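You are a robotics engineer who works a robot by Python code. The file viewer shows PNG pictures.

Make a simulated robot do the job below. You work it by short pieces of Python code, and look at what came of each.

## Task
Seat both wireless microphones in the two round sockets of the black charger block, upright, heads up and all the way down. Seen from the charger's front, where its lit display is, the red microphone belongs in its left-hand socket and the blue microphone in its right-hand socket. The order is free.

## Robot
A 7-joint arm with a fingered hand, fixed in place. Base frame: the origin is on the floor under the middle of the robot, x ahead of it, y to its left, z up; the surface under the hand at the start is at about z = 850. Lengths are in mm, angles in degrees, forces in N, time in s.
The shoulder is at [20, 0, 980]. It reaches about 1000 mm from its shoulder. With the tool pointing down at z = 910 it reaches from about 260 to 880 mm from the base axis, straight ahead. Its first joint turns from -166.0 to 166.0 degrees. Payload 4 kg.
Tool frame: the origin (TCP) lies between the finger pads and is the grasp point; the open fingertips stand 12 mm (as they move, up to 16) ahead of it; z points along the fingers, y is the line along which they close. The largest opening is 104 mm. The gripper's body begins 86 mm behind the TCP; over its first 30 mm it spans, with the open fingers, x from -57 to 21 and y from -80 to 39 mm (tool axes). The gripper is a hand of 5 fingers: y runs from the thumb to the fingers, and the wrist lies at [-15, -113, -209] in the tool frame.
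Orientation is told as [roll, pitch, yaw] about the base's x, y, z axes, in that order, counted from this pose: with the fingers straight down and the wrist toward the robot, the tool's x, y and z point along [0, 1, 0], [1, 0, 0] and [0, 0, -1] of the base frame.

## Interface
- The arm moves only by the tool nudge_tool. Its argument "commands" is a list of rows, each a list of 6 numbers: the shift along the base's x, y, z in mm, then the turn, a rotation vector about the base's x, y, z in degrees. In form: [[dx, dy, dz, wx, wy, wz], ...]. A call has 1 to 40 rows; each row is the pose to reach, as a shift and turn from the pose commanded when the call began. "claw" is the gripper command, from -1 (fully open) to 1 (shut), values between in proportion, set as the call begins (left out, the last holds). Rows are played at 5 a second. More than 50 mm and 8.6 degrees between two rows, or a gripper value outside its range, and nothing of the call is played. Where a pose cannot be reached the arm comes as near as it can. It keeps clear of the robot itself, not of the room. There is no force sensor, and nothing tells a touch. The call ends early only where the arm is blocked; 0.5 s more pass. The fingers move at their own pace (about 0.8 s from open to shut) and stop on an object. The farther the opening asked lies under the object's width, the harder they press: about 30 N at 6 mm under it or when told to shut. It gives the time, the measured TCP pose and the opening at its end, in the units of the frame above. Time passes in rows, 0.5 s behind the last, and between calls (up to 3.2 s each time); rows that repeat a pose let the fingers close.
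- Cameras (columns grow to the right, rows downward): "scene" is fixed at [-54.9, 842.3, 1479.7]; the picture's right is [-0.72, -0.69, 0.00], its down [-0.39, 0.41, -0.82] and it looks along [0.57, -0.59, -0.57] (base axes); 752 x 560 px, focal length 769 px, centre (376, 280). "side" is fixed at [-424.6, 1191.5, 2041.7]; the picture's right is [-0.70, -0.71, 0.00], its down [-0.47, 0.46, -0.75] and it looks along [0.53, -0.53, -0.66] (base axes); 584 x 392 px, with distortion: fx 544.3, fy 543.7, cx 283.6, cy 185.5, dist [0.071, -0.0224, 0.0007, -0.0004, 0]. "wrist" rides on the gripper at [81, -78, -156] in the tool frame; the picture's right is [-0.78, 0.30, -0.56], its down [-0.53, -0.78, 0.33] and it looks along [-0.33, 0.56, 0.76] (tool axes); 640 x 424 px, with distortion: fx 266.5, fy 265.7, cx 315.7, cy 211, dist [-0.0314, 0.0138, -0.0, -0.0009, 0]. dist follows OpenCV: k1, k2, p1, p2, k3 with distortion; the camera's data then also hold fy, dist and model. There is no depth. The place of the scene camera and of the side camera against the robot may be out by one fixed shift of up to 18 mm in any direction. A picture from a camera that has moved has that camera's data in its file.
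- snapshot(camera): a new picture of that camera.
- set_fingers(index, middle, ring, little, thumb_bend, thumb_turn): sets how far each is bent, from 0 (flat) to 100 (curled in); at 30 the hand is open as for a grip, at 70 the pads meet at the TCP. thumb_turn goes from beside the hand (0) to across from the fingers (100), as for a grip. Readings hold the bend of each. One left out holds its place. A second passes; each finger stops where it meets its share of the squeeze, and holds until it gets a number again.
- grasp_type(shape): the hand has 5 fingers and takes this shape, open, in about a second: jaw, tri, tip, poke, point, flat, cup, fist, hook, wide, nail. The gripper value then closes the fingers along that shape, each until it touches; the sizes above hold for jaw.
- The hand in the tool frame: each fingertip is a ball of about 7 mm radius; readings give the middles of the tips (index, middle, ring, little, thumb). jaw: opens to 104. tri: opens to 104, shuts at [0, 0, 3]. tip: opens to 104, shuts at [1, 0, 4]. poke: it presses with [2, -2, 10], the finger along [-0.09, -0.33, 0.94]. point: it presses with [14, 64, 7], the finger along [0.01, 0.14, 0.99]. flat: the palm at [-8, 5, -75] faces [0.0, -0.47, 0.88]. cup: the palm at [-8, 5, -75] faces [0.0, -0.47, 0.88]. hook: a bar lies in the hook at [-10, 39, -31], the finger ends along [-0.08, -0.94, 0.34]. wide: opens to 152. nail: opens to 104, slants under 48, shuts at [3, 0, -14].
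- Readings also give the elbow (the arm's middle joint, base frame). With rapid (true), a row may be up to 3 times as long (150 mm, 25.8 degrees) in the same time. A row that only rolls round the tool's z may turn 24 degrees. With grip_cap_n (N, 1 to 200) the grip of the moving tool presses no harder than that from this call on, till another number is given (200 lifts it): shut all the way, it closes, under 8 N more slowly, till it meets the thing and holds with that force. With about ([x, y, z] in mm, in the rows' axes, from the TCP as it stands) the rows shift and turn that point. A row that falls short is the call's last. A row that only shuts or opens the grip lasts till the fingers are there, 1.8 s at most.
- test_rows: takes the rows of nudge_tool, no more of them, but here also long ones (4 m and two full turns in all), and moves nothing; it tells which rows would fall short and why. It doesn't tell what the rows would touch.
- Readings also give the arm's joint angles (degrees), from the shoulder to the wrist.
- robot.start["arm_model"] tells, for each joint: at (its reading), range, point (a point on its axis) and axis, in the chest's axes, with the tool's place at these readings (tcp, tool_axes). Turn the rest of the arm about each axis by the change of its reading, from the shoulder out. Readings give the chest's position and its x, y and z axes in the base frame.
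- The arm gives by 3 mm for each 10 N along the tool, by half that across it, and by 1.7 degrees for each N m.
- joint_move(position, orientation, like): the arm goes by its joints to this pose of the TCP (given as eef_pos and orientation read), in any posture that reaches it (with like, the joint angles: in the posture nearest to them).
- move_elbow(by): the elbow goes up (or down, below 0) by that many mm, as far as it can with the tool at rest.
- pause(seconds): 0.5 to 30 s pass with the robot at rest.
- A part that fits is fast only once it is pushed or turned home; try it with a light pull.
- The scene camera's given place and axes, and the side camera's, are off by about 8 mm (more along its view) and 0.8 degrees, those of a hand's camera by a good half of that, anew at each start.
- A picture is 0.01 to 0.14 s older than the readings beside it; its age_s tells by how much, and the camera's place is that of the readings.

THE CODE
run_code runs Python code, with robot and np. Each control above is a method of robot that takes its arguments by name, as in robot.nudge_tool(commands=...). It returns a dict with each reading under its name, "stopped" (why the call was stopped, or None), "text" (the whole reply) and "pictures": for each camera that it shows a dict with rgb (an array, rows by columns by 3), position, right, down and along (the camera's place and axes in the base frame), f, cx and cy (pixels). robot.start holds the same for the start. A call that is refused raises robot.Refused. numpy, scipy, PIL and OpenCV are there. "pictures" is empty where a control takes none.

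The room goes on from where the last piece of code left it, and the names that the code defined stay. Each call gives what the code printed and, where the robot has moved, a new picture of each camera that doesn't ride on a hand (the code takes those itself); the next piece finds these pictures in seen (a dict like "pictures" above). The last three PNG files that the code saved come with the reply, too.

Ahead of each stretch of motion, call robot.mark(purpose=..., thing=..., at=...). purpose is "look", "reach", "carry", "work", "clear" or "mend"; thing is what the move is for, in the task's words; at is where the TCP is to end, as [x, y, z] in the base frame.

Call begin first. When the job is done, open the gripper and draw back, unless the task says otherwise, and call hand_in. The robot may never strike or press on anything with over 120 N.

Request:
begin()

```text
The code runs in /workdir/runs/start0.
clock: 0.0
eef_pos: [275.5, 429.3, 1116.5]
orientation: [-0.1, 0.0, 0.0]
finger_gap: 103.6
shape: jaw
bend: [30.0, 30.0, 30.0, 30.0, 30.0, 97.0]
fingertips: [[5.9, 58.3, 3.6], [-11.1, 59.3, 4.8], [-27.9, 59.7, 0.5], [-43.3, 56.6, -19.8], [0.7, -58.9, 1.8]]
joint angles: [-117.9, 14.6, -57.6, 85.3, -21.5, 70.1, 67.5]
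elbow: [-25.6, 84.2, 1348.2]
chest position: [-1.3, 1.0, 979.7]
chest axes: [[1.0, 0.0, 0.0], [0.0, 1.0, 0.0], [0.0, 0.0, 1.0]]
at 0 s; pictures: scene, side
```

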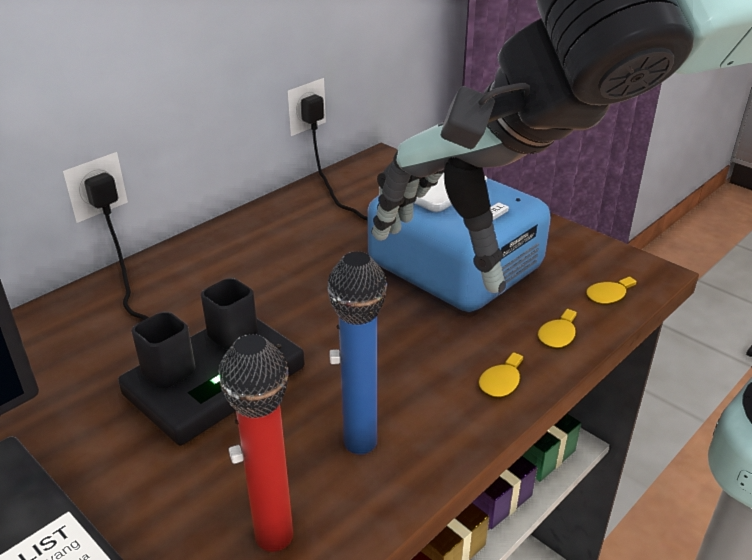

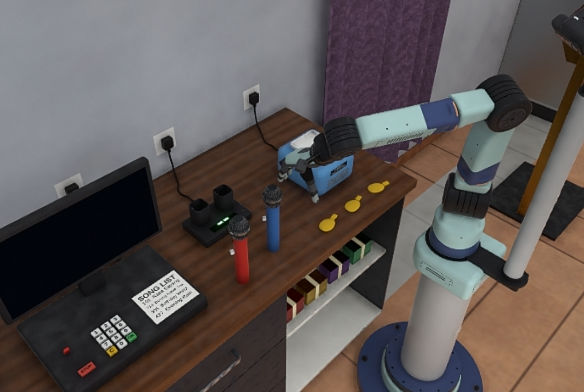

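```python
from PIL import Image
import cv2, json
print(robot.start.keys())
for k,v in robot.start.items():
    if k not in('pictures',): print(k, v)
P0=robot.start['pictures']
for k,v in P0.items(): print(k,{a:b for a,b in v.items() if a!='rgb'})
r=robot.snapshot(camera='wrist')
print(r.keys()); W0=r['pictures']['wrist']; print({a:b for a,b in W0.items() if a!='rgb'})
Image.fromarray(W0['rgb']).resize((1280,848),Image.LANCZOS).save('w0.png')
s=P0['scene']['rgb']
Image.fromarray(s[230:560,100:420]).resize((1280,1320),Image.BICUBIC).save('s0.png')
s=P0['side']['rgb']
Image.fromarray(s[160:310,160:330]).resize((1190,1050),Image.BICUBIC).save('d0.png')
```

```text
dict_keys(['stopped', 'text', 'clock', 'eef_pos', 'orientation', 'finger_gap', 'shape', 'bend', 'fingertips', 'joint angles', 'elbow', 'chest position', 'chest axes', 'pictures', 'arm_model'])
stopped None
text clock: 0.0
eef_pos: [275.5, 429.3, 1116.5]
orientation: [-0.1, 0.0, 0.0]
finger_gap: 103.6
shape: jaw
bend: [30.0, 30.0, 30.0, 30.0, 30.0, 97.0]
fingertips: [[5.9, 58.3, 3.6], [-11.1, 59.3, 4.8], [-27.9, 59.7, 0.5], [-43.3, 56.6, -19.8], [0.7, -58.9, 1.8]]
joint angles: [-117.9, 14.6, -57.6, 85.3, -21.5, 70.1, 67.5]
elbow: [-25.6, 84.2, 1348.2]
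chest position: [-1.3, 1.0, 979.7]
chest axes: [[1.0, 0.0, 0.0], [0.0, 1.0, 0.0], [0.0, 0.0, 1.0]]
clock 0.0
eef_pos [275.5, 429.3, 1116.5]
orientation [-0.1, 0.0, 0.0]
finger_gap 103.6
shape jaw
bend [30.0, 30.0, 30.0, 30.0, 30.0, 97.0]
fingertips [[5.9, 58.3, 3.6], [-11.1, 59.3, 4.8], [-27.9, 59.7, 0.5], [-43.3, 56.6, -19.8], [0.7, -58.9, 1.8]]
joint angles [-117.9, 14.6, -57.6, 85.3, -21.5, 70.1, 67.5]
elbow [-25.6, 84.2, 1348.2]
chest position [-1.3, 1.0, 979.7]
chest axes [[1.0, 0.0, 0.0], [0.0, 1.0, 0.0], [0.0, 0.0, 1.0]]
arm_model {'at': [-117.91, 14.63, -57.6, 85.33, -21.53, 70.06, 67.53], 'range': [[-164.0, 164.0], [-84.0, 118.0], [-147.0, 147.0], [2.0, 152.0], [-164.0, 164.0], [-115.0, 115.0], [-172.0, 172.0]], 'point': [[20.0, 0.0, -190.0], [20.0, 0.0, 0.0], [6.5, 25.4, 110.3], [-24.9, 84.8, 367.7], [34.9, 190.4, 360.9], [162.1, 414.9, 346.4], [204.2, 414.9, 290.5]], 'axis': [[0.0, 0.0, -1.0], [-0.8837, -0.4681, 0.0], [-0.1182, 0.2231, 0.9676], [-0.8559, 0.4711, -0.2132], [0.4922, 0.8687, -0.0561], [-0.738, 0.3822, -0.5562], [0.6019, 0.0, -0.7986]], 'slides': [False, False, False, False, False, False, False], 'tcp': [275.6, 429.9, 137.1], 'tool_axes': [[-0.0001, 1.0, 0.0], [1.0, 0.0001, 0.0001], [0.0001, 0.0, -1.0]]}
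scene {'position': array([ -54.9,  842.3, 1479.7]), 'right': array([-0.7217, -0.6922,  0.    ]), 'down': array([-0.3934,  0.4102, -0.8228]), 'along': array([ 0.5695, -0.5938, -0.5683]), 'f': 769.3, 'cx': 376.0, 'cy': 280.0, 'age_s': 0.09}
wrist {'position': array([ 198.3,  511. , 1272.9]), 'right': array([ 0.297 , -0.7753,  0.5573]), 'down': array([-0.7771, -0.5355, -0.3306]), 'along': array([ 0.5548, -0.335 , -0.7616]), 'f': 266.5, 'cx': 315.7, 'cy': 211.0, 'fy': 265.7, 'dist': array([-0.0314,  0.0138, -0.    , -0.0009,  0.    ]), 'model': 'radial', 'age_s': 0.1}
side {'position': array([-424.6, 1191.5, 2041.7]), 'right': array([-0.7044, -0.7098,  0.    ]), 'down': array([-0.4677,  0.4641, -0.7522]), 'along': array([ 0.5339, -0.5299, -0.6589]), 'f': 544.3, 'cx': 283.6, 'cy': 185.5, 'fy': 543.7, 'dist': array([ 0.071 , -0.0224,  0.0007, -0.0004,  0.    ]), 'model': 'radial', 'age_s': 0.078}
dict_keys(['stopped', 'text', 'taken', 'pictures'])
{'position': array([ 198.3,  511. , 1272.9]), 'right': array([ 0.297 , -0.7753,  0.5573]), 'down': array([-0.7771, -0.5355, -0.3306]), 'along': array([ 0.5548, -0.335 , -0.7616]), 'f': 266.5, 'cx': 315.7, 'cy': 211.0, 'fy': 265.7, 'dist': array([-0.0314,  0.0138, -0.    , -0.0009,  0.    ]), 'model': 'radial', 'age_s': 0.1}
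at 0 s; pictures: w0.png, s0.png, d0.png
```

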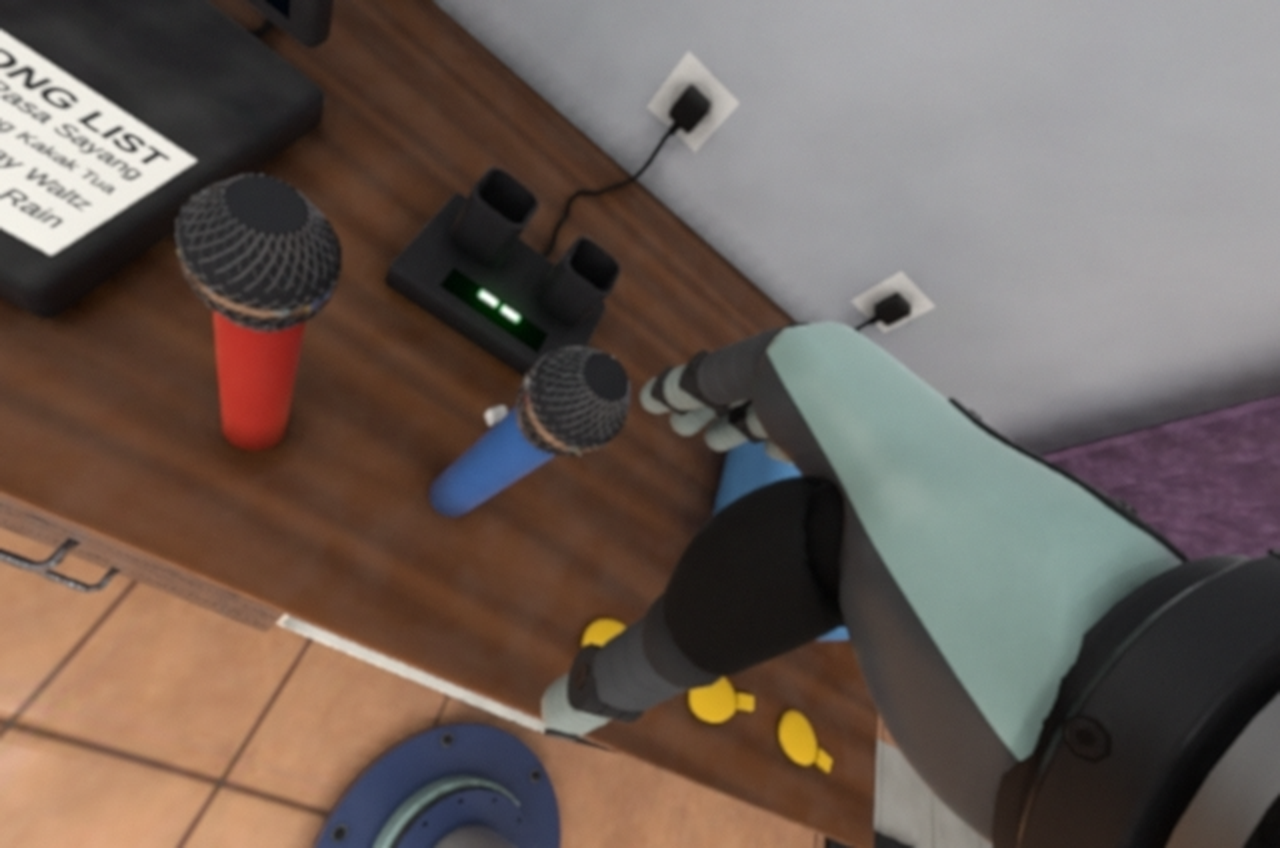

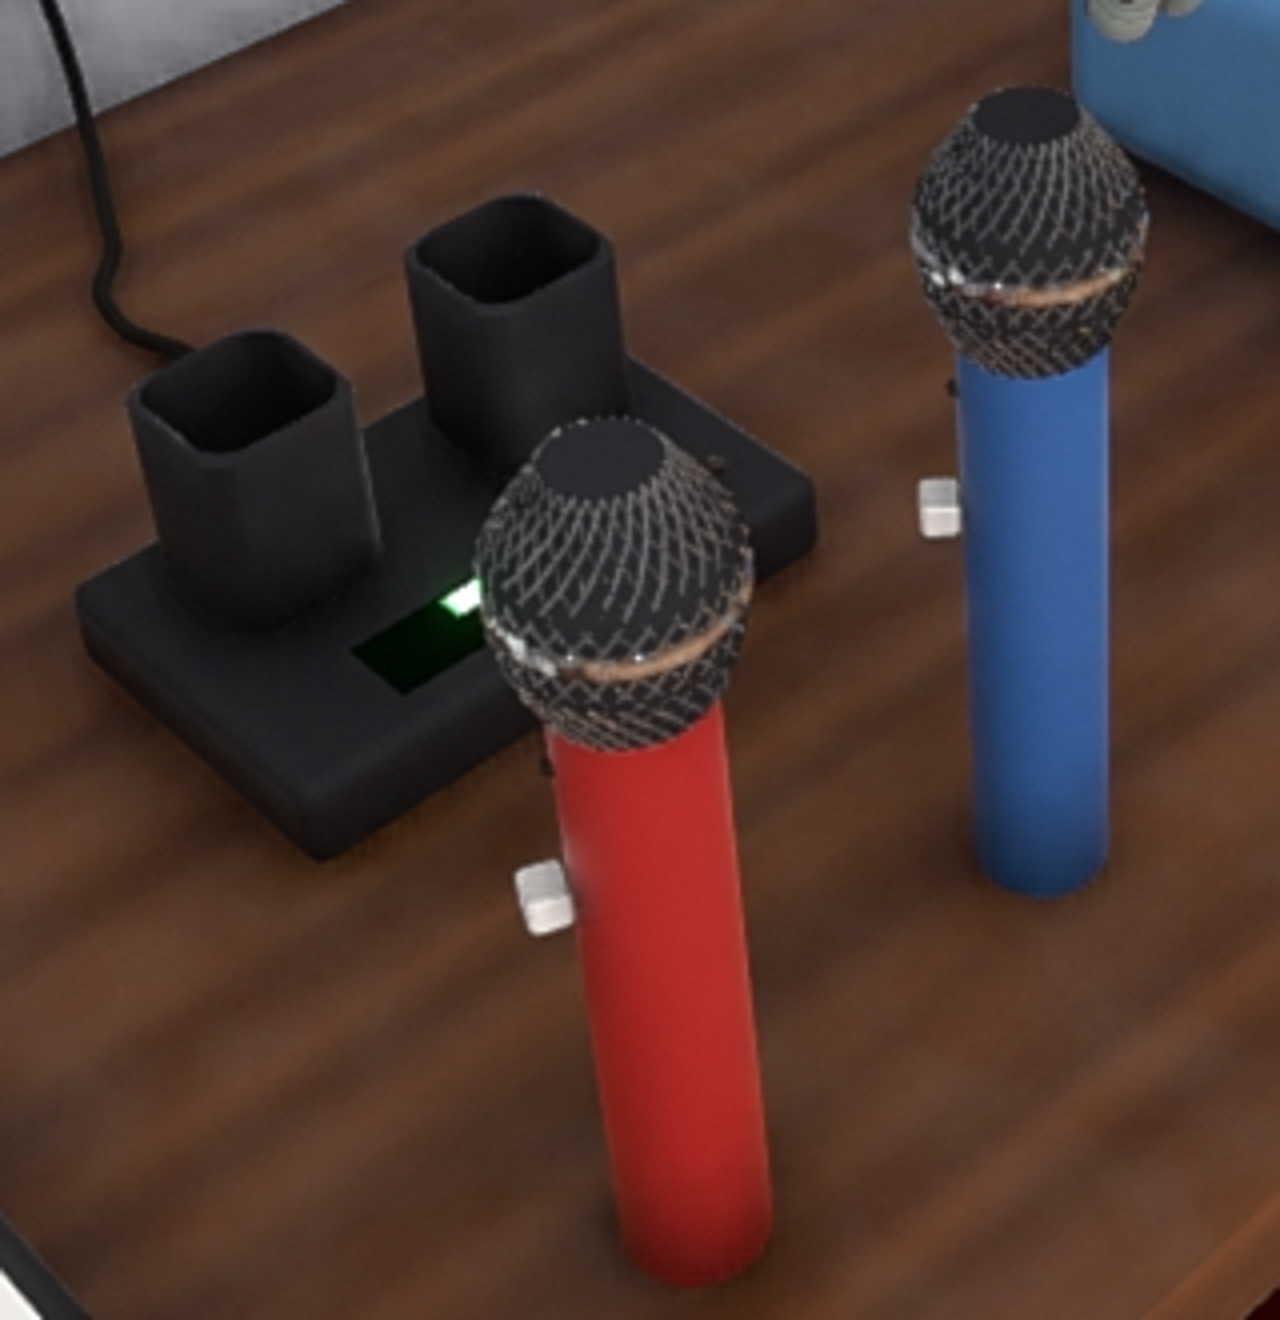

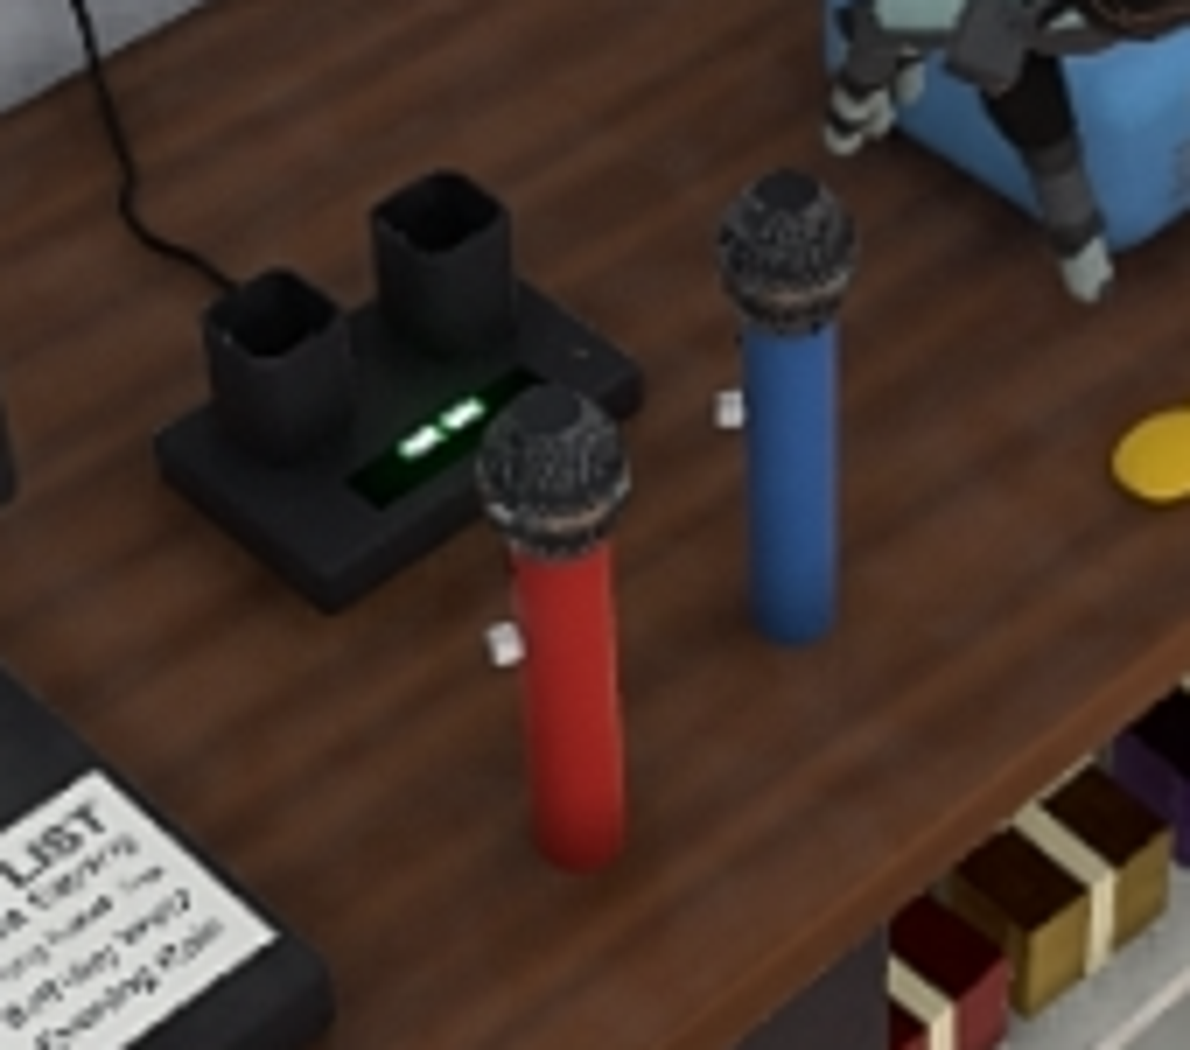

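```python
from scipy.spatial.transform import Rotation as Rot
from scipy.optimize import least_squares
np.set_printoptions(precision=1,suppress=True,linewidth=150)
def Kd(c):
    K=np.array([[c['f'],0,c['cx']],[0,c.get('fy',c['f']),c['cy']],[0,0,1.]]); d=np.array(c.get('dist',np.zeros(5)),float); return K,d
def Rc(c):
    R=np.array([c['right'],c['down'],c['along']],float); u,s,vt=np.linalg.svd(R); return u@vt
def ray(c,uv):
    K,d=Kd(c); p=cv2.undistortPoints(np.array([[uv]],float),K,d)[0,0]
    v=Rc(c).T@np.array([p[0],p[1],1]); return np.array(c['position'],float),v/np.linalg.norm(v)
def proj(c,X):
    K,d=Kd(c); X=np.atleast_2d(X).astype(float); Y=(X-c['position'])@Rc(c).T
    return cv2.projectPoints(Y,np.zeros(3),np.zeros(3),K,d)[0][:,0]
def tri(obs):
    A=np.zeros((3,3));b=np.zeros(3);rs=[]
    for c,uv in obs:
        o,v=ray(c,uv);M=np.eye(3)-np.outer(v,v);A+=M;b+=M@o;rs.append((o,M))
    X=np.linalg.solve(A,b); return X,[round(float(np.linalg.norm(M@(X-o))),1) for o,M in rs]
def onz(c,uv,z):
    o,v=ray(c,uv); return o+v*(z-o[2])/v[2]
S0,D0=P0['scene'],P0['side']
pts={'redtop':[(249.6,343.9),(238.1,218.4),(133.7,101.7)],'bluetop':[(355.9,258.9),(272.1,187),(302.7,187.7)],
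'L':[(159.9,327.6),(198.4,204.4),(252.2,97.2)],'R':[(227.1,292.1),(222.4,189.9),(296.7,131.7)]}
for k,v in pts.items():
    print(k,tri([(S0,v[0]),(D0,v[1]),(W0,v[2])]),tri([(S0,v[0]),(W0,v[2])]))
for nm,uv,uw in [('redbase',(273.5,536),(127,213)),('bluebase',(360.5,442),(225,249))]:
    print(nm,onz(S0,uv,850),onz(W0,uw,850),tri([(S0,uv),(W0,uw)]))
def crop(c,box,k,name,marks=None,gamma=1):
    x0,y0,x1,y1=box; a=c['rgb'][y0:y1,x0:x1]
    a=(255*(a/255.)**gamma).astype(np.uint8)
    a=cv2.resize(a,None,fx=k,fy=k,interpolation=cv2.INTER_CUBIC)
    if marks is not None:
        for m,col in marks:
            for u,v in np.atleast_2d(m):
                cv2.circle(a,(int(round((u-x0+.5)*k-.5)),int(round((v-y0+.5)*k-.5))),2,col,-1)
    Image.fromarray(a).save(name); return a
crop(W0,(180,70,330,240),7,'w1.png',gamma=.6)
crop(S0,(110,265,320,450),6,'s1.png',gamma=.6)
crop(S0,(340,0,752,320),3,'s2.png',gamma=.8)
```

```text
redtop (array([ 326.4,  588.7, 1099.2]), [11.1, 11.2, 10.4]) (array([ 316.6,  583.8, 1108.8]), [7.5, 7.5])
bluetop (array([ 336.9,  461.7, 1115.2]), [8.0, 11.3, 10.6]) (array([ 324.2,  463.6, 1126. ]), [6.8, 6.8])
L (array([559.8, 545. , 959.3]), [14.9, 12.4, 13.8]) (array([531. , 544.6, 981.1]), [10.5, 10.5])
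R (array([557.2, 456.6, 962.2]), [14.4, 12.6, 13.5]) (array([524.9, 462.6, 987.2]), [10.2, 10.2])
redbase [345.  569.3 850. ] [320.6 589.5 850. ] (array([314. , 584.9, 889.9]), [5.4, 5.4])
bluebase [370.7 423.3 850. ] [343.  448.7 850. ] (array([327.6, 459.5, 907.2]), [4.7, 4.7])
at 0 s; pictures: w1.png, s1.png, s2.png
```

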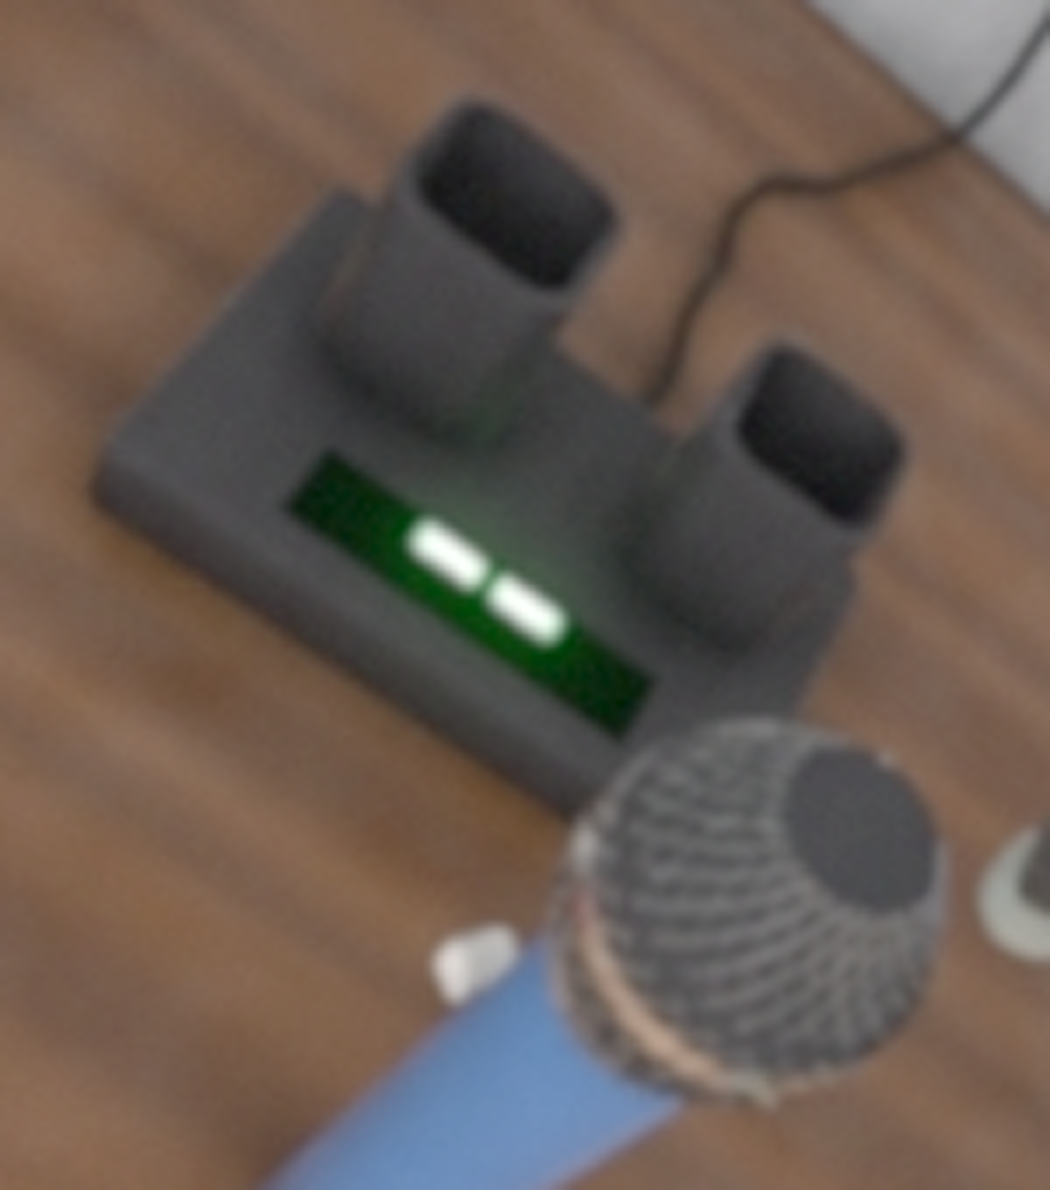

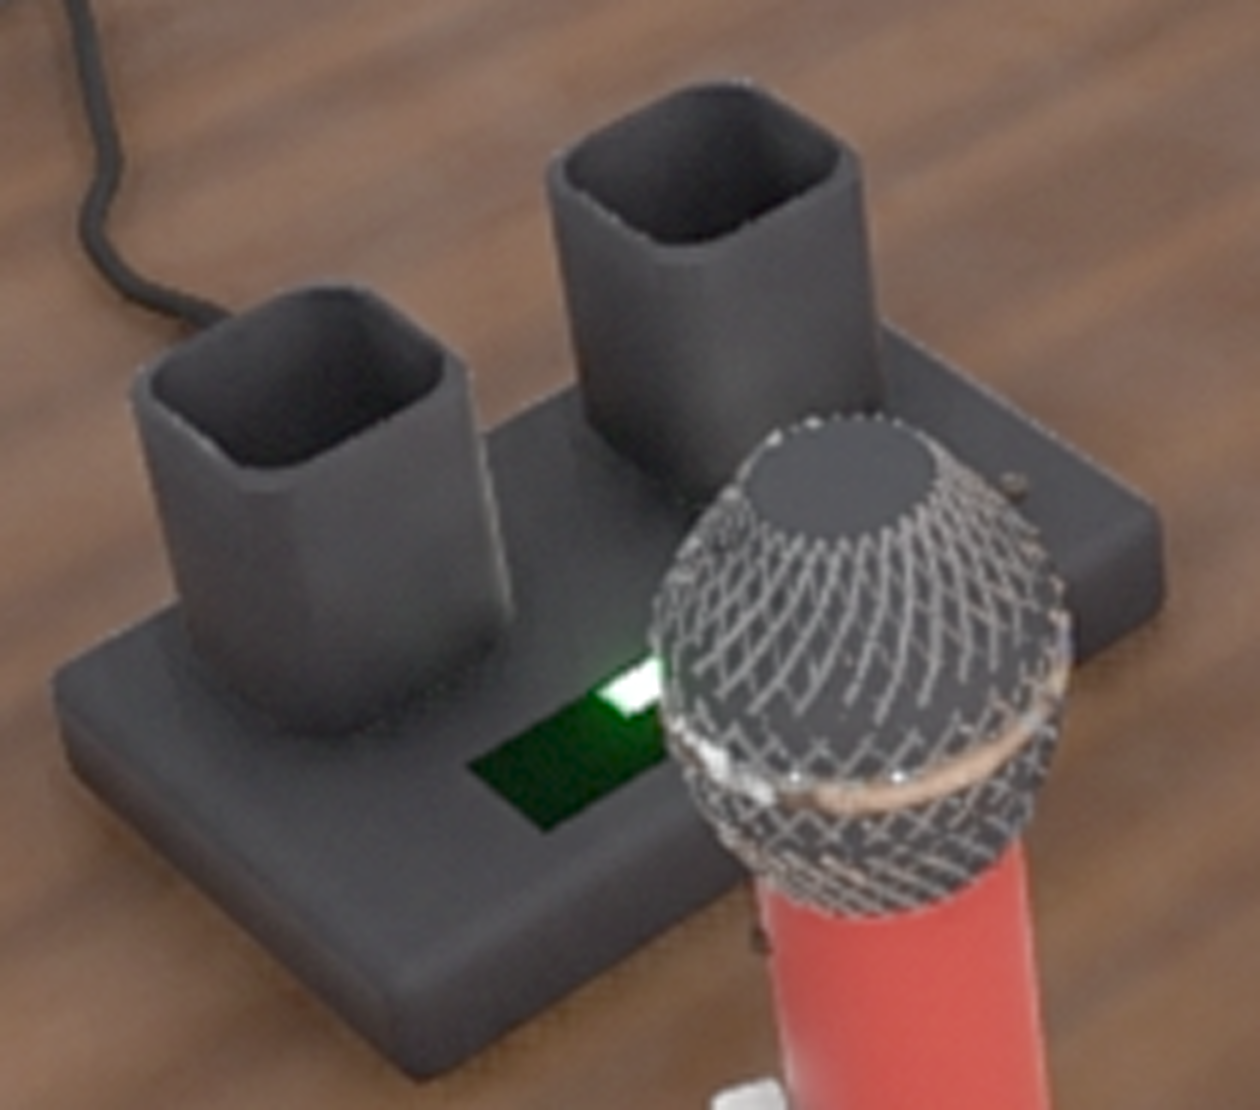

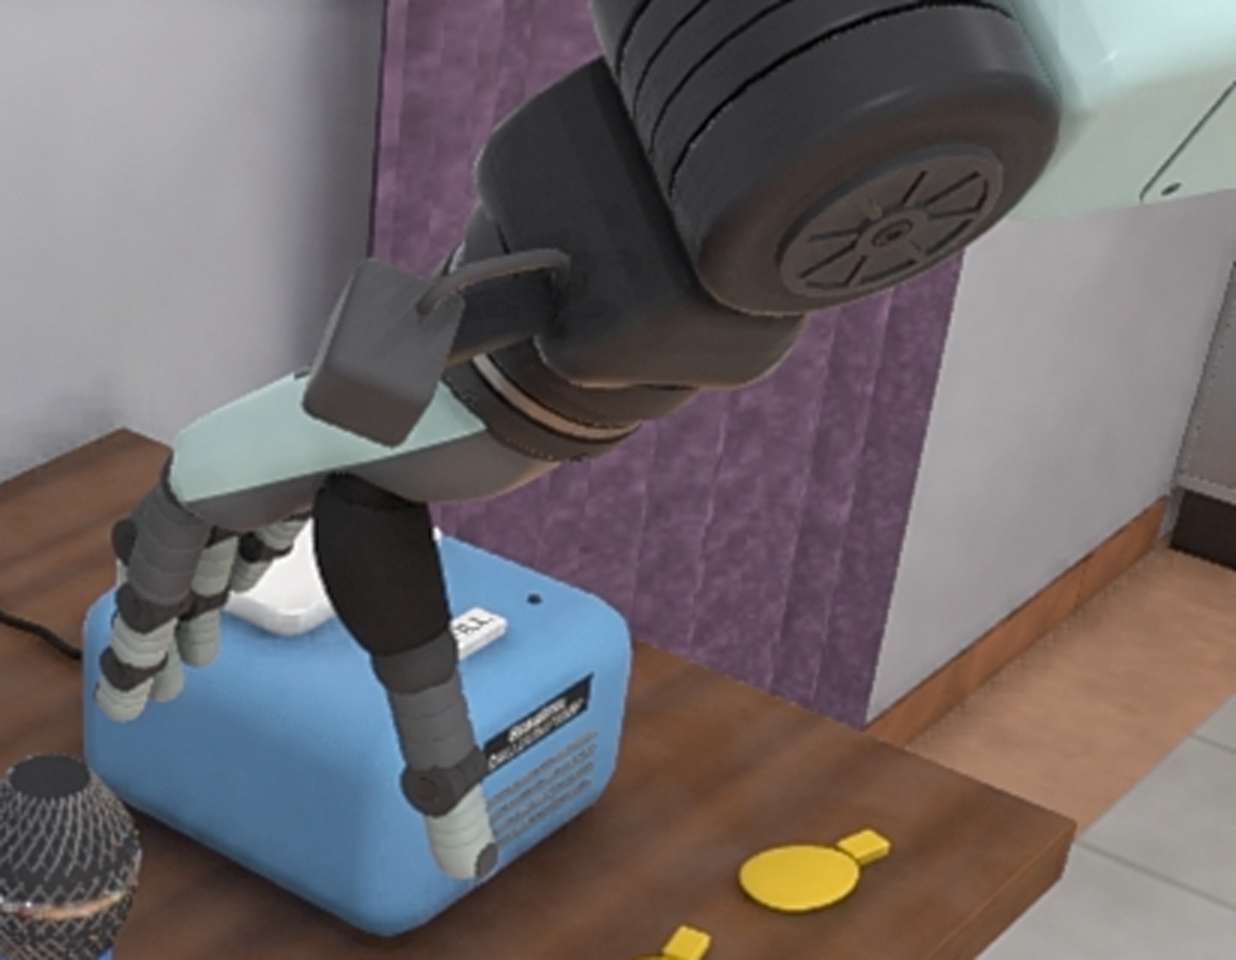

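```python
def toolR(o):
    B=np.array([[0,1,0],[1,0,0],[0,0,-1.]]).T
    return Rot.from_euler('xyz',o,degrees=True).as_matrix()@B
def tips(r): return np.array(r['eef_pos'])+np.array(r['fingertips'])@toolR(r['orientation']).T
T0=tips(robot.start); print(T0)
for c in (S0,D0,W0): print(proj(c,T0))
crop(S0,(350,160,530,310),7,'a.png',marks=[(proj(S0,T0),(255,0,0))],gamma=.8)
crop(W0,(255,150,425,385),5,'b.png',marks=[(proj(W0,T0),(255,0,0))],gamma=.8)
crop(D0,(260,130,420,240),8,'c.png',marks=[(proj(D0,T0),(255,0,0))],gamma=.8)
```

```text
[[ 333.8  435.2 1112.9]
 [ 334.8  418.2 1111.7]
 [ 335.2  401.4 1116. ]
 [ 332.1  386.  1136.4]
 [ 216.6  430.  1114.7]]
[[377.5 259.3]
 [389.9 252.4]
 [402.3 240.9]
 [416.9 216.2]
 [489.4 310.9]]
[[284.6 182.8]
 [288.9 180. ]
 [293.3 175.7]
 [298.3 167.7]
 [319.2 203.1]]
[[327.5 196.9]
 [342.  207.4]
 [359.5 215.7]
 [388.8 220.7]
 [282.2 347.1]]
at 0 s; pictures: a.png, b.png, c.png
```

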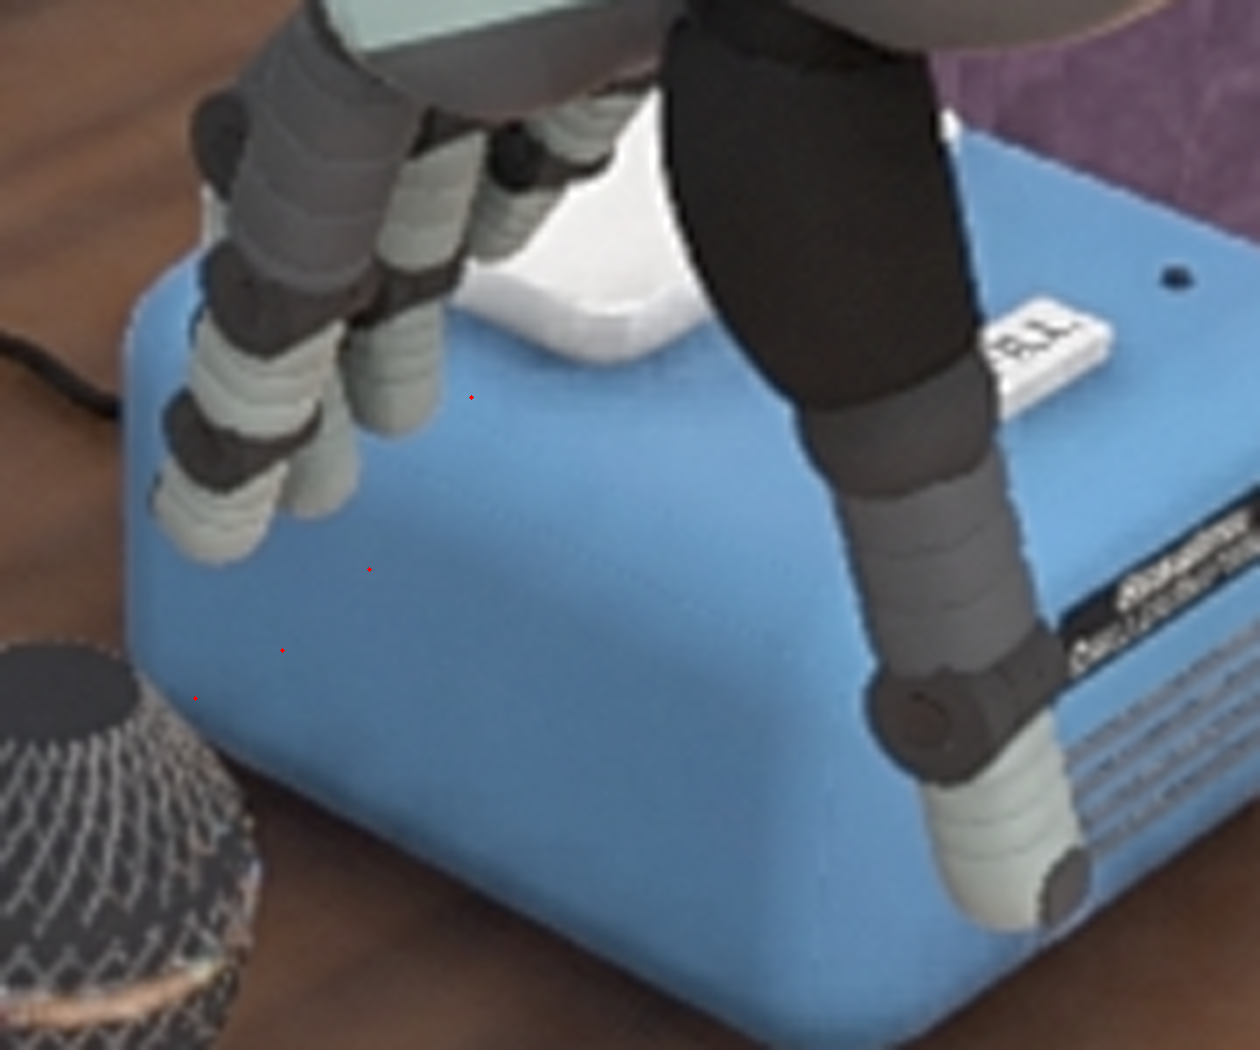

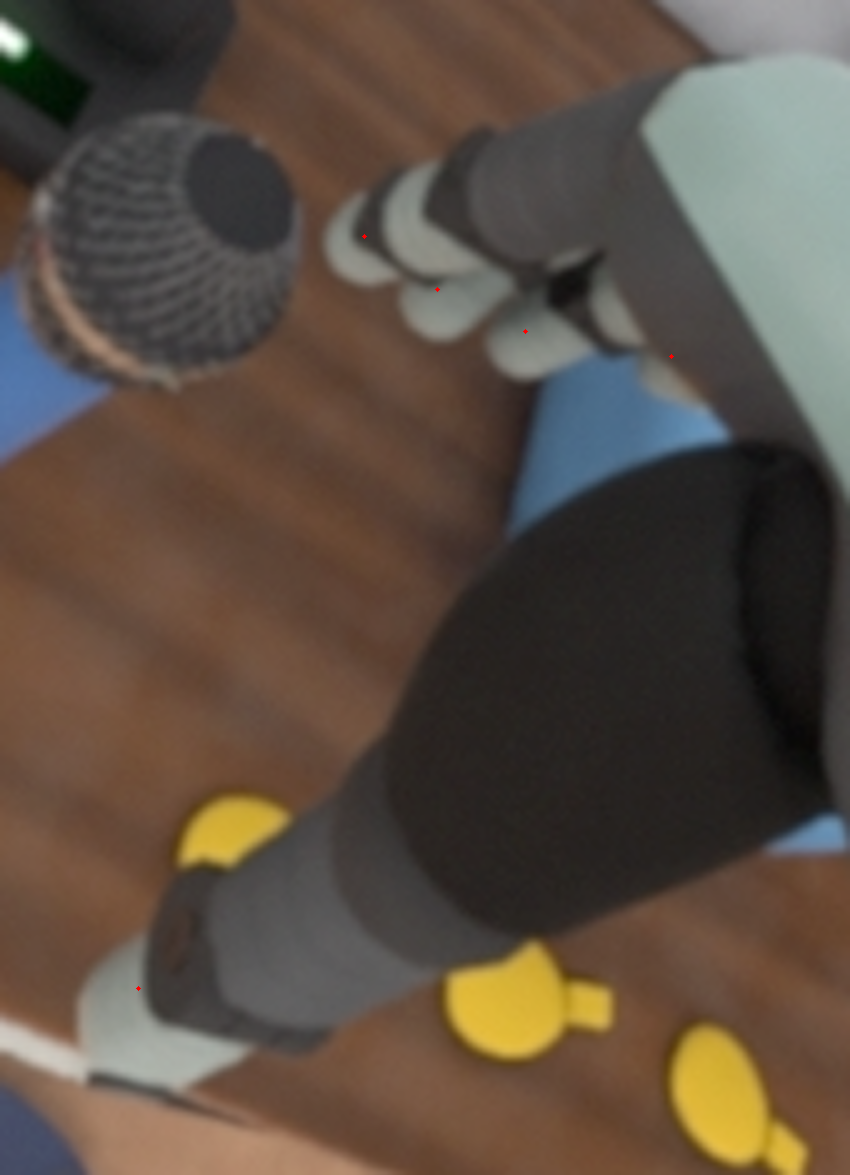

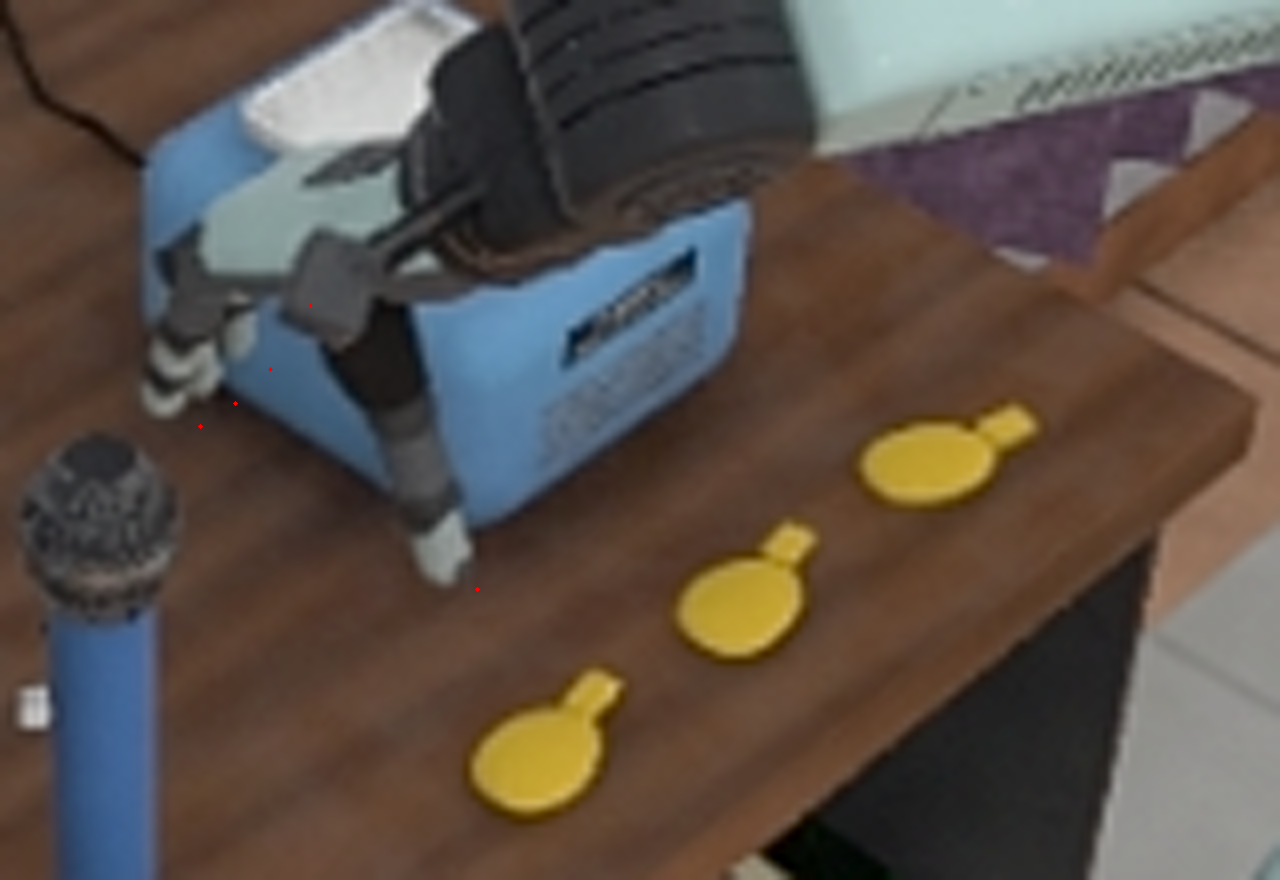

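```python
crop(S0,(50,65,350,235),4,'a.png',gamma=.9)
crop(W0,(310,15,480,180),7,'b.png',gamma=.9)
crop(D0,(120,75,290,330),5,'c.png',gamma=.7)
```

```text
at 0 s; pictures: a.png, b.png, c.png
```

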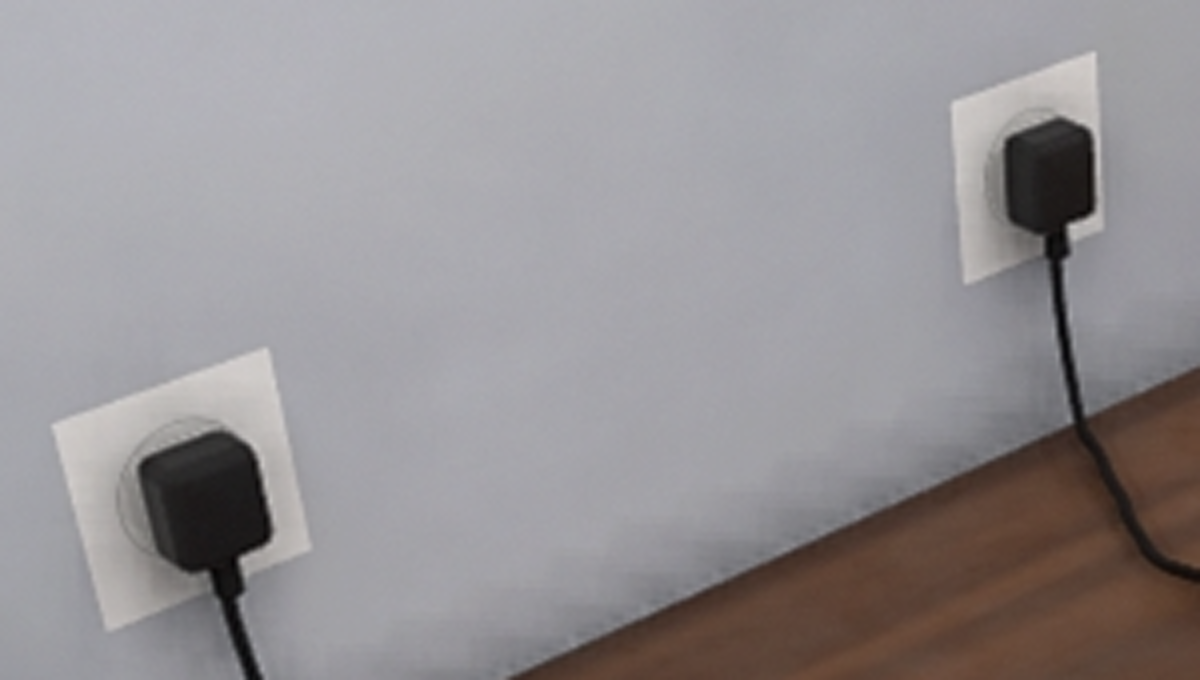

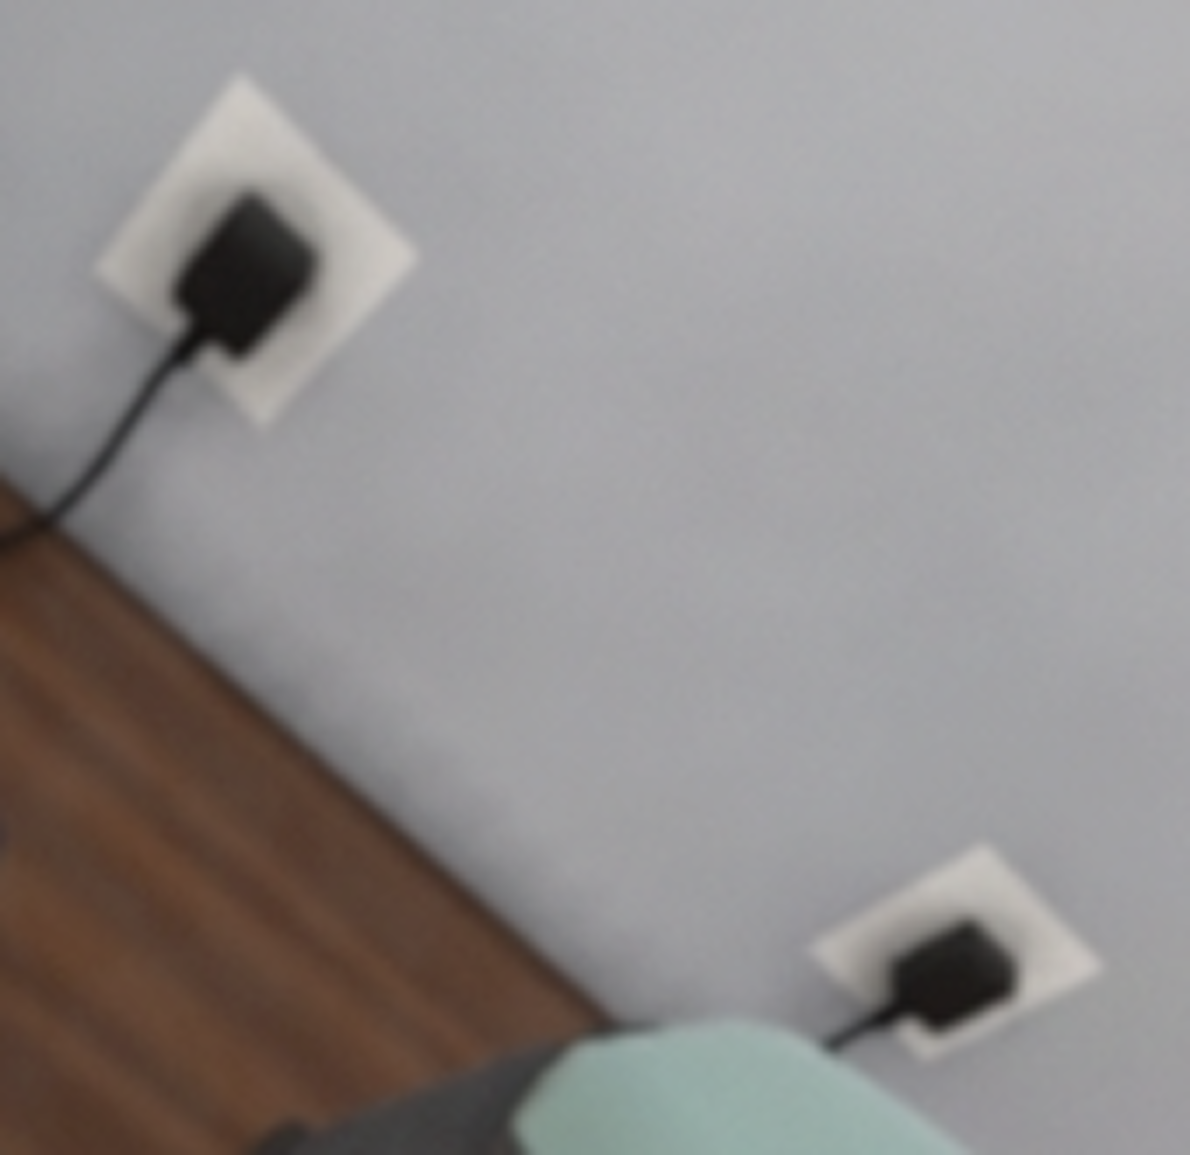

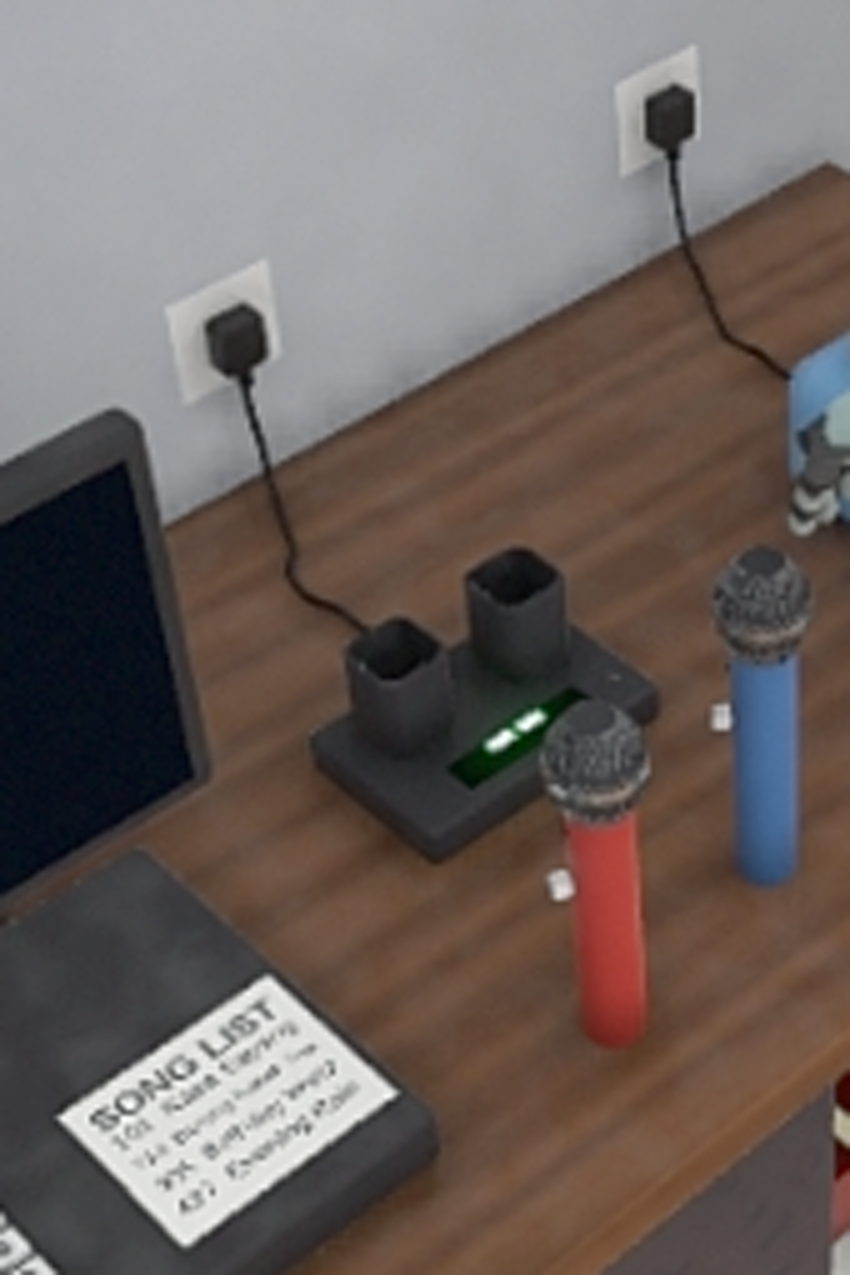

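```python
def cv(o,uv): return (o[0]+(uv[0]+.5)/o[2]-.5,o[1]+(uv[1]+.5)/o[2]-.5)
OBS=[] # (image key, point name, uv, sigma)
def add(key,o,d,s):
    for n,uv in d.items(): OBS.append((key,n,cv(o,uv),s))
add('S0',(50,65,4),dict(ATL=(52,425),ATR=(268,347),ABR=(312,549),ABL=(107,632),BTL=(951,102),BTR=(1096,51),BBR=(1105,230),BBL=(965,285)),.4)
add('W0',(310,15,7),dict(ATL=(241,70),ATR=(420,258),ABR=(262,432),ABL=(93,270),BTL=(985,840),BTR=(1105,967),BBR=(927,1062),BBL=(806,950)),.4)
add('D0',(120,75,5),dict(ATL=(165,307),ATR=(267,259),ABR=(282,356),ABL=(186,405),BTL=(615,84),BTR=(697,44),BBR=(700,137),BBL=(621,178),song1=(270,975),song2=(402,1093),tb=(830,163)),.4)
add('W0',(0,0,2),dict(song1=(197,161),song2=(51,256),redtop=(268,204)),.5)
add('S0',(0,0,1),dict(song1=(67,513),t1=(499.5,380),t2=(557,333),t3=(606.5,292.5)),.8)
add('S0',(340,0,3),dict(tb=(124,428),tf=(1076,822)),.8)
add('S0',(110,265,6),dict(dBL=(468,766),dFL=(546,833),redtop=(842,477),L=(299,378),R=(702,165)),.4)
add('S0',(100,230,4),dict(bluetop=(1025,117)),.4)
add('W0',(180,70,7),dict(dBL=(329,449),dFL=(284,506),dBR=(655,684),dFR=(622,741),led1=(447,555),led2=(527,611),L=(514,196),R=(821,436),bluetop=(862,828)),.4)
add('D0',(160,160,7),dict(dBL=(346,481),dFL=(381,510),dBR=(524,367),led1=(421,441),led2=(463,414),L=(272,314),R=(440,212),redtop=(550,412),bluetop=(788,192)),.4)
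add('D0',(260,130,8),dict(t1=(537,759),t2=(740,607),t3=(928,463),tf=(1255,402)),.4)
add('W0',(255,150,5),dict(t2=(506,1000),t3=(718,1094)),.5)
KNOWN={f'f0_{i}':T0[i] for i in range(5)}
add('S0',(350,160,7),{'f0_0':(215,510),'f0_1':(308,468),'f0_2':(392,388),'f0_3':(497,220),'f0_4':(1010,868)},1.)
add('D0',(260,130,8),{'f0_0':(163,397),'f0_2':(236,340),'f0_4':(442,560)},.6)
add('W0',(255,150,5),{'f0_0':(370,240),'f0_1':(442,298),'f0_2':(528,338)},1.)
add('W0',(255,150,5),{'f0_4':(140,1015)},3.)
IM={'S0':S0,'D0':D0,'W0':W0}
def adj(c,kind,p):
    c2=dict(c); R=Rc(c)
    i={'S':0,'D':6,'W':12}[kind]
    dp=R.T@p[i:i+3]
    if kind!='W': dp=dp+p[18:21]
    R2=Rot.from_rotvec(np.radians(p[i+3:i+6])).as_matrix()@R
    c2['position']=np.array(c['position'])+dp; c2['right'],c2['down'],c2['along']=R2
    return c2
def BA(extra=None,verbose=True):
    names=sorted({n for k,n,uv,s in OBS if n not in KNOWN and sum(1 for o in OBS if o[1]==n)>1})
    X0=[tri([(IM[k],uv) for k,n,uv,s in OBS if n==nm])[0] for nm in names]
    def res(x,det=False):
        p=x[:21]; X=dict(zip(names,x[21:].reshape(-1,3))); X.update(KNOWN)
        C={k:adj(c,k[0],p) for k,c in IM.items()}
        r=[];dd=[]
        for k in C:
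            ob=[o for o in OBS if o[0]==k and o[1] in X]
            if not ob: continue
            e=proj(C[k],np.array([X[o[1]] for o in ob]))-np.array([o[2] for o in ob])
            r+=list((e/np.array([o[3] for o in ob])[:,None]).ravel()); dd+=[(k,o[1],ee) for o,ee in zip(ob,e)]
        r+=list(p/np.array([5,5,9,.55,.55,.55]*2+[3,3,5,.35,.35,.35]+[9,9,9]))
        for a in 'AB':
            r+=list((X[a+'TL']-X[a+'BL'])[:2]/.7)+list((X[a+'TR']-X[a+'BR'])[:2]/.7)+[(X[a+'TL']-X[a+'TR'])[2]/.5,(X[a+'BL']-X[a+'BR'])[2]/.5]
        r+=[(X['tb']-X['tf'])[2]/1,(X['t1']-X['t2'])[2]/.5,(X['t3']-X['t2'])[2]/.5,(X['L']-X['R'])[2]/.3,(X['redtop']-X['bluetop'])[2]/.5,(X['song1']-X['song2'])[2]/.5]
        r+=[(X['dBL']-X[n])[2]/.3 for n in ('dFL','dBR','led1','led2')]
        r+=[(X['tf'][2]-850)/5,(X['t2'][2]-X['tf'][2]-3)/2]
        if extra: r+=extra(X,C)
        if det: return X,C,dd
        return np.array(r)
    s=least_squares(res,np.r_[np.zeros(21),np.ravel(X0)],loss='soft_l1',x_scale='jac')
    X,C,dd=res(s.x,True)
    cov=np.linalg.pinv(s.jac.T@s.jac); sd=np.sqrt(np.diag(cov))
    if verbose:
        print('cost',s.cost,'p',np.round(s.x[:21],2).tolist())
        for i,n in enumerate(names): print(n,X[n],sd[21+3*i:24+3*i])
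        print([(k,n,e.round(1).tolist()) for k,n,e in dd if np.abs(e).max()>1])
    return s.x[:21],X,C
PC,X,C=BA()
```

```text
cost 18.4255737774995 p [-0.81, 6.46, -1.24, 0.66, 0.25, 0.11, 1.2, -2.37, 2.95, 0.14, -0.37, 0.02, -1.46, -0.31, 2.84, -0.29, -0.28, -0.13, -1.83, 0.39, -9.34]
ABL [849.4 488.4 930.8] [5.5 2.6 3.9]
ABR [849.4 410.5 930.7] [5.4 2.9 3.9]
ATL [ 849.4  488.6 1008.9] [5.5 2.6 3.3]
ATR [ 849.4  410.6 1008.9] [5.4 2.8 3.3]
BBL [846.9 111.  932.9] [6.7 5.3 4.8]
BBR [846.7  33.4 932.9] [6.8 5.9 4.8]
BTL [ 847.1  111.3 1011. ] [6.7 5.3 4.1]
BTR [ 846.9   33.7 1011. ] [6.8 5.9 4.1]
L [558.4 544.8 945.4] [3.  1.6 2.8]
R [558.8 455.  945.4] [3.  1.8 2.8]
bluetop [ 349.9  449.8 1085.3] [1.5 1.2 1.6]
dBL [516.6 548.4 880.1] [2.8 1.7 3.2]
dBR [515.4 450.3 880.1] [2.8 1.8 3.2]
dFL [492.8 548.4 880.1] [2.6 1.6 3.2]
led1 [510.9 511.5 880.1] [2.8 1.7 3.2]
led2 [511.  487.8 880.1] [2.8 1.7 3.2]
redtop [ 324.9  589.1 1085.3] [1.5 1.3 1.6]
song1 [455.1 719.2 888.9] [2.8 2.2 3.2]
song2 [344.4 718.4 889. ] [2.3 2.2 3.2]
t1 [298.2 272.1 855.1] [2.4 3.1 3.8]
t2 [297.3 152.3 855.1] [2.5 3.5 3.7]
t3 [298.6  33.3 855.1] [2.6 4.6 3.8]
tb [842.4 -98.4 852. ] [6.6 6.3 3.8]
tf [230.2 -98.2 852. ] [3.2 5.7 3.7]
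[('S0', 'song1', [1.0, -0.8])]
at 0 s; pictures: none, as the robot has not moved
```

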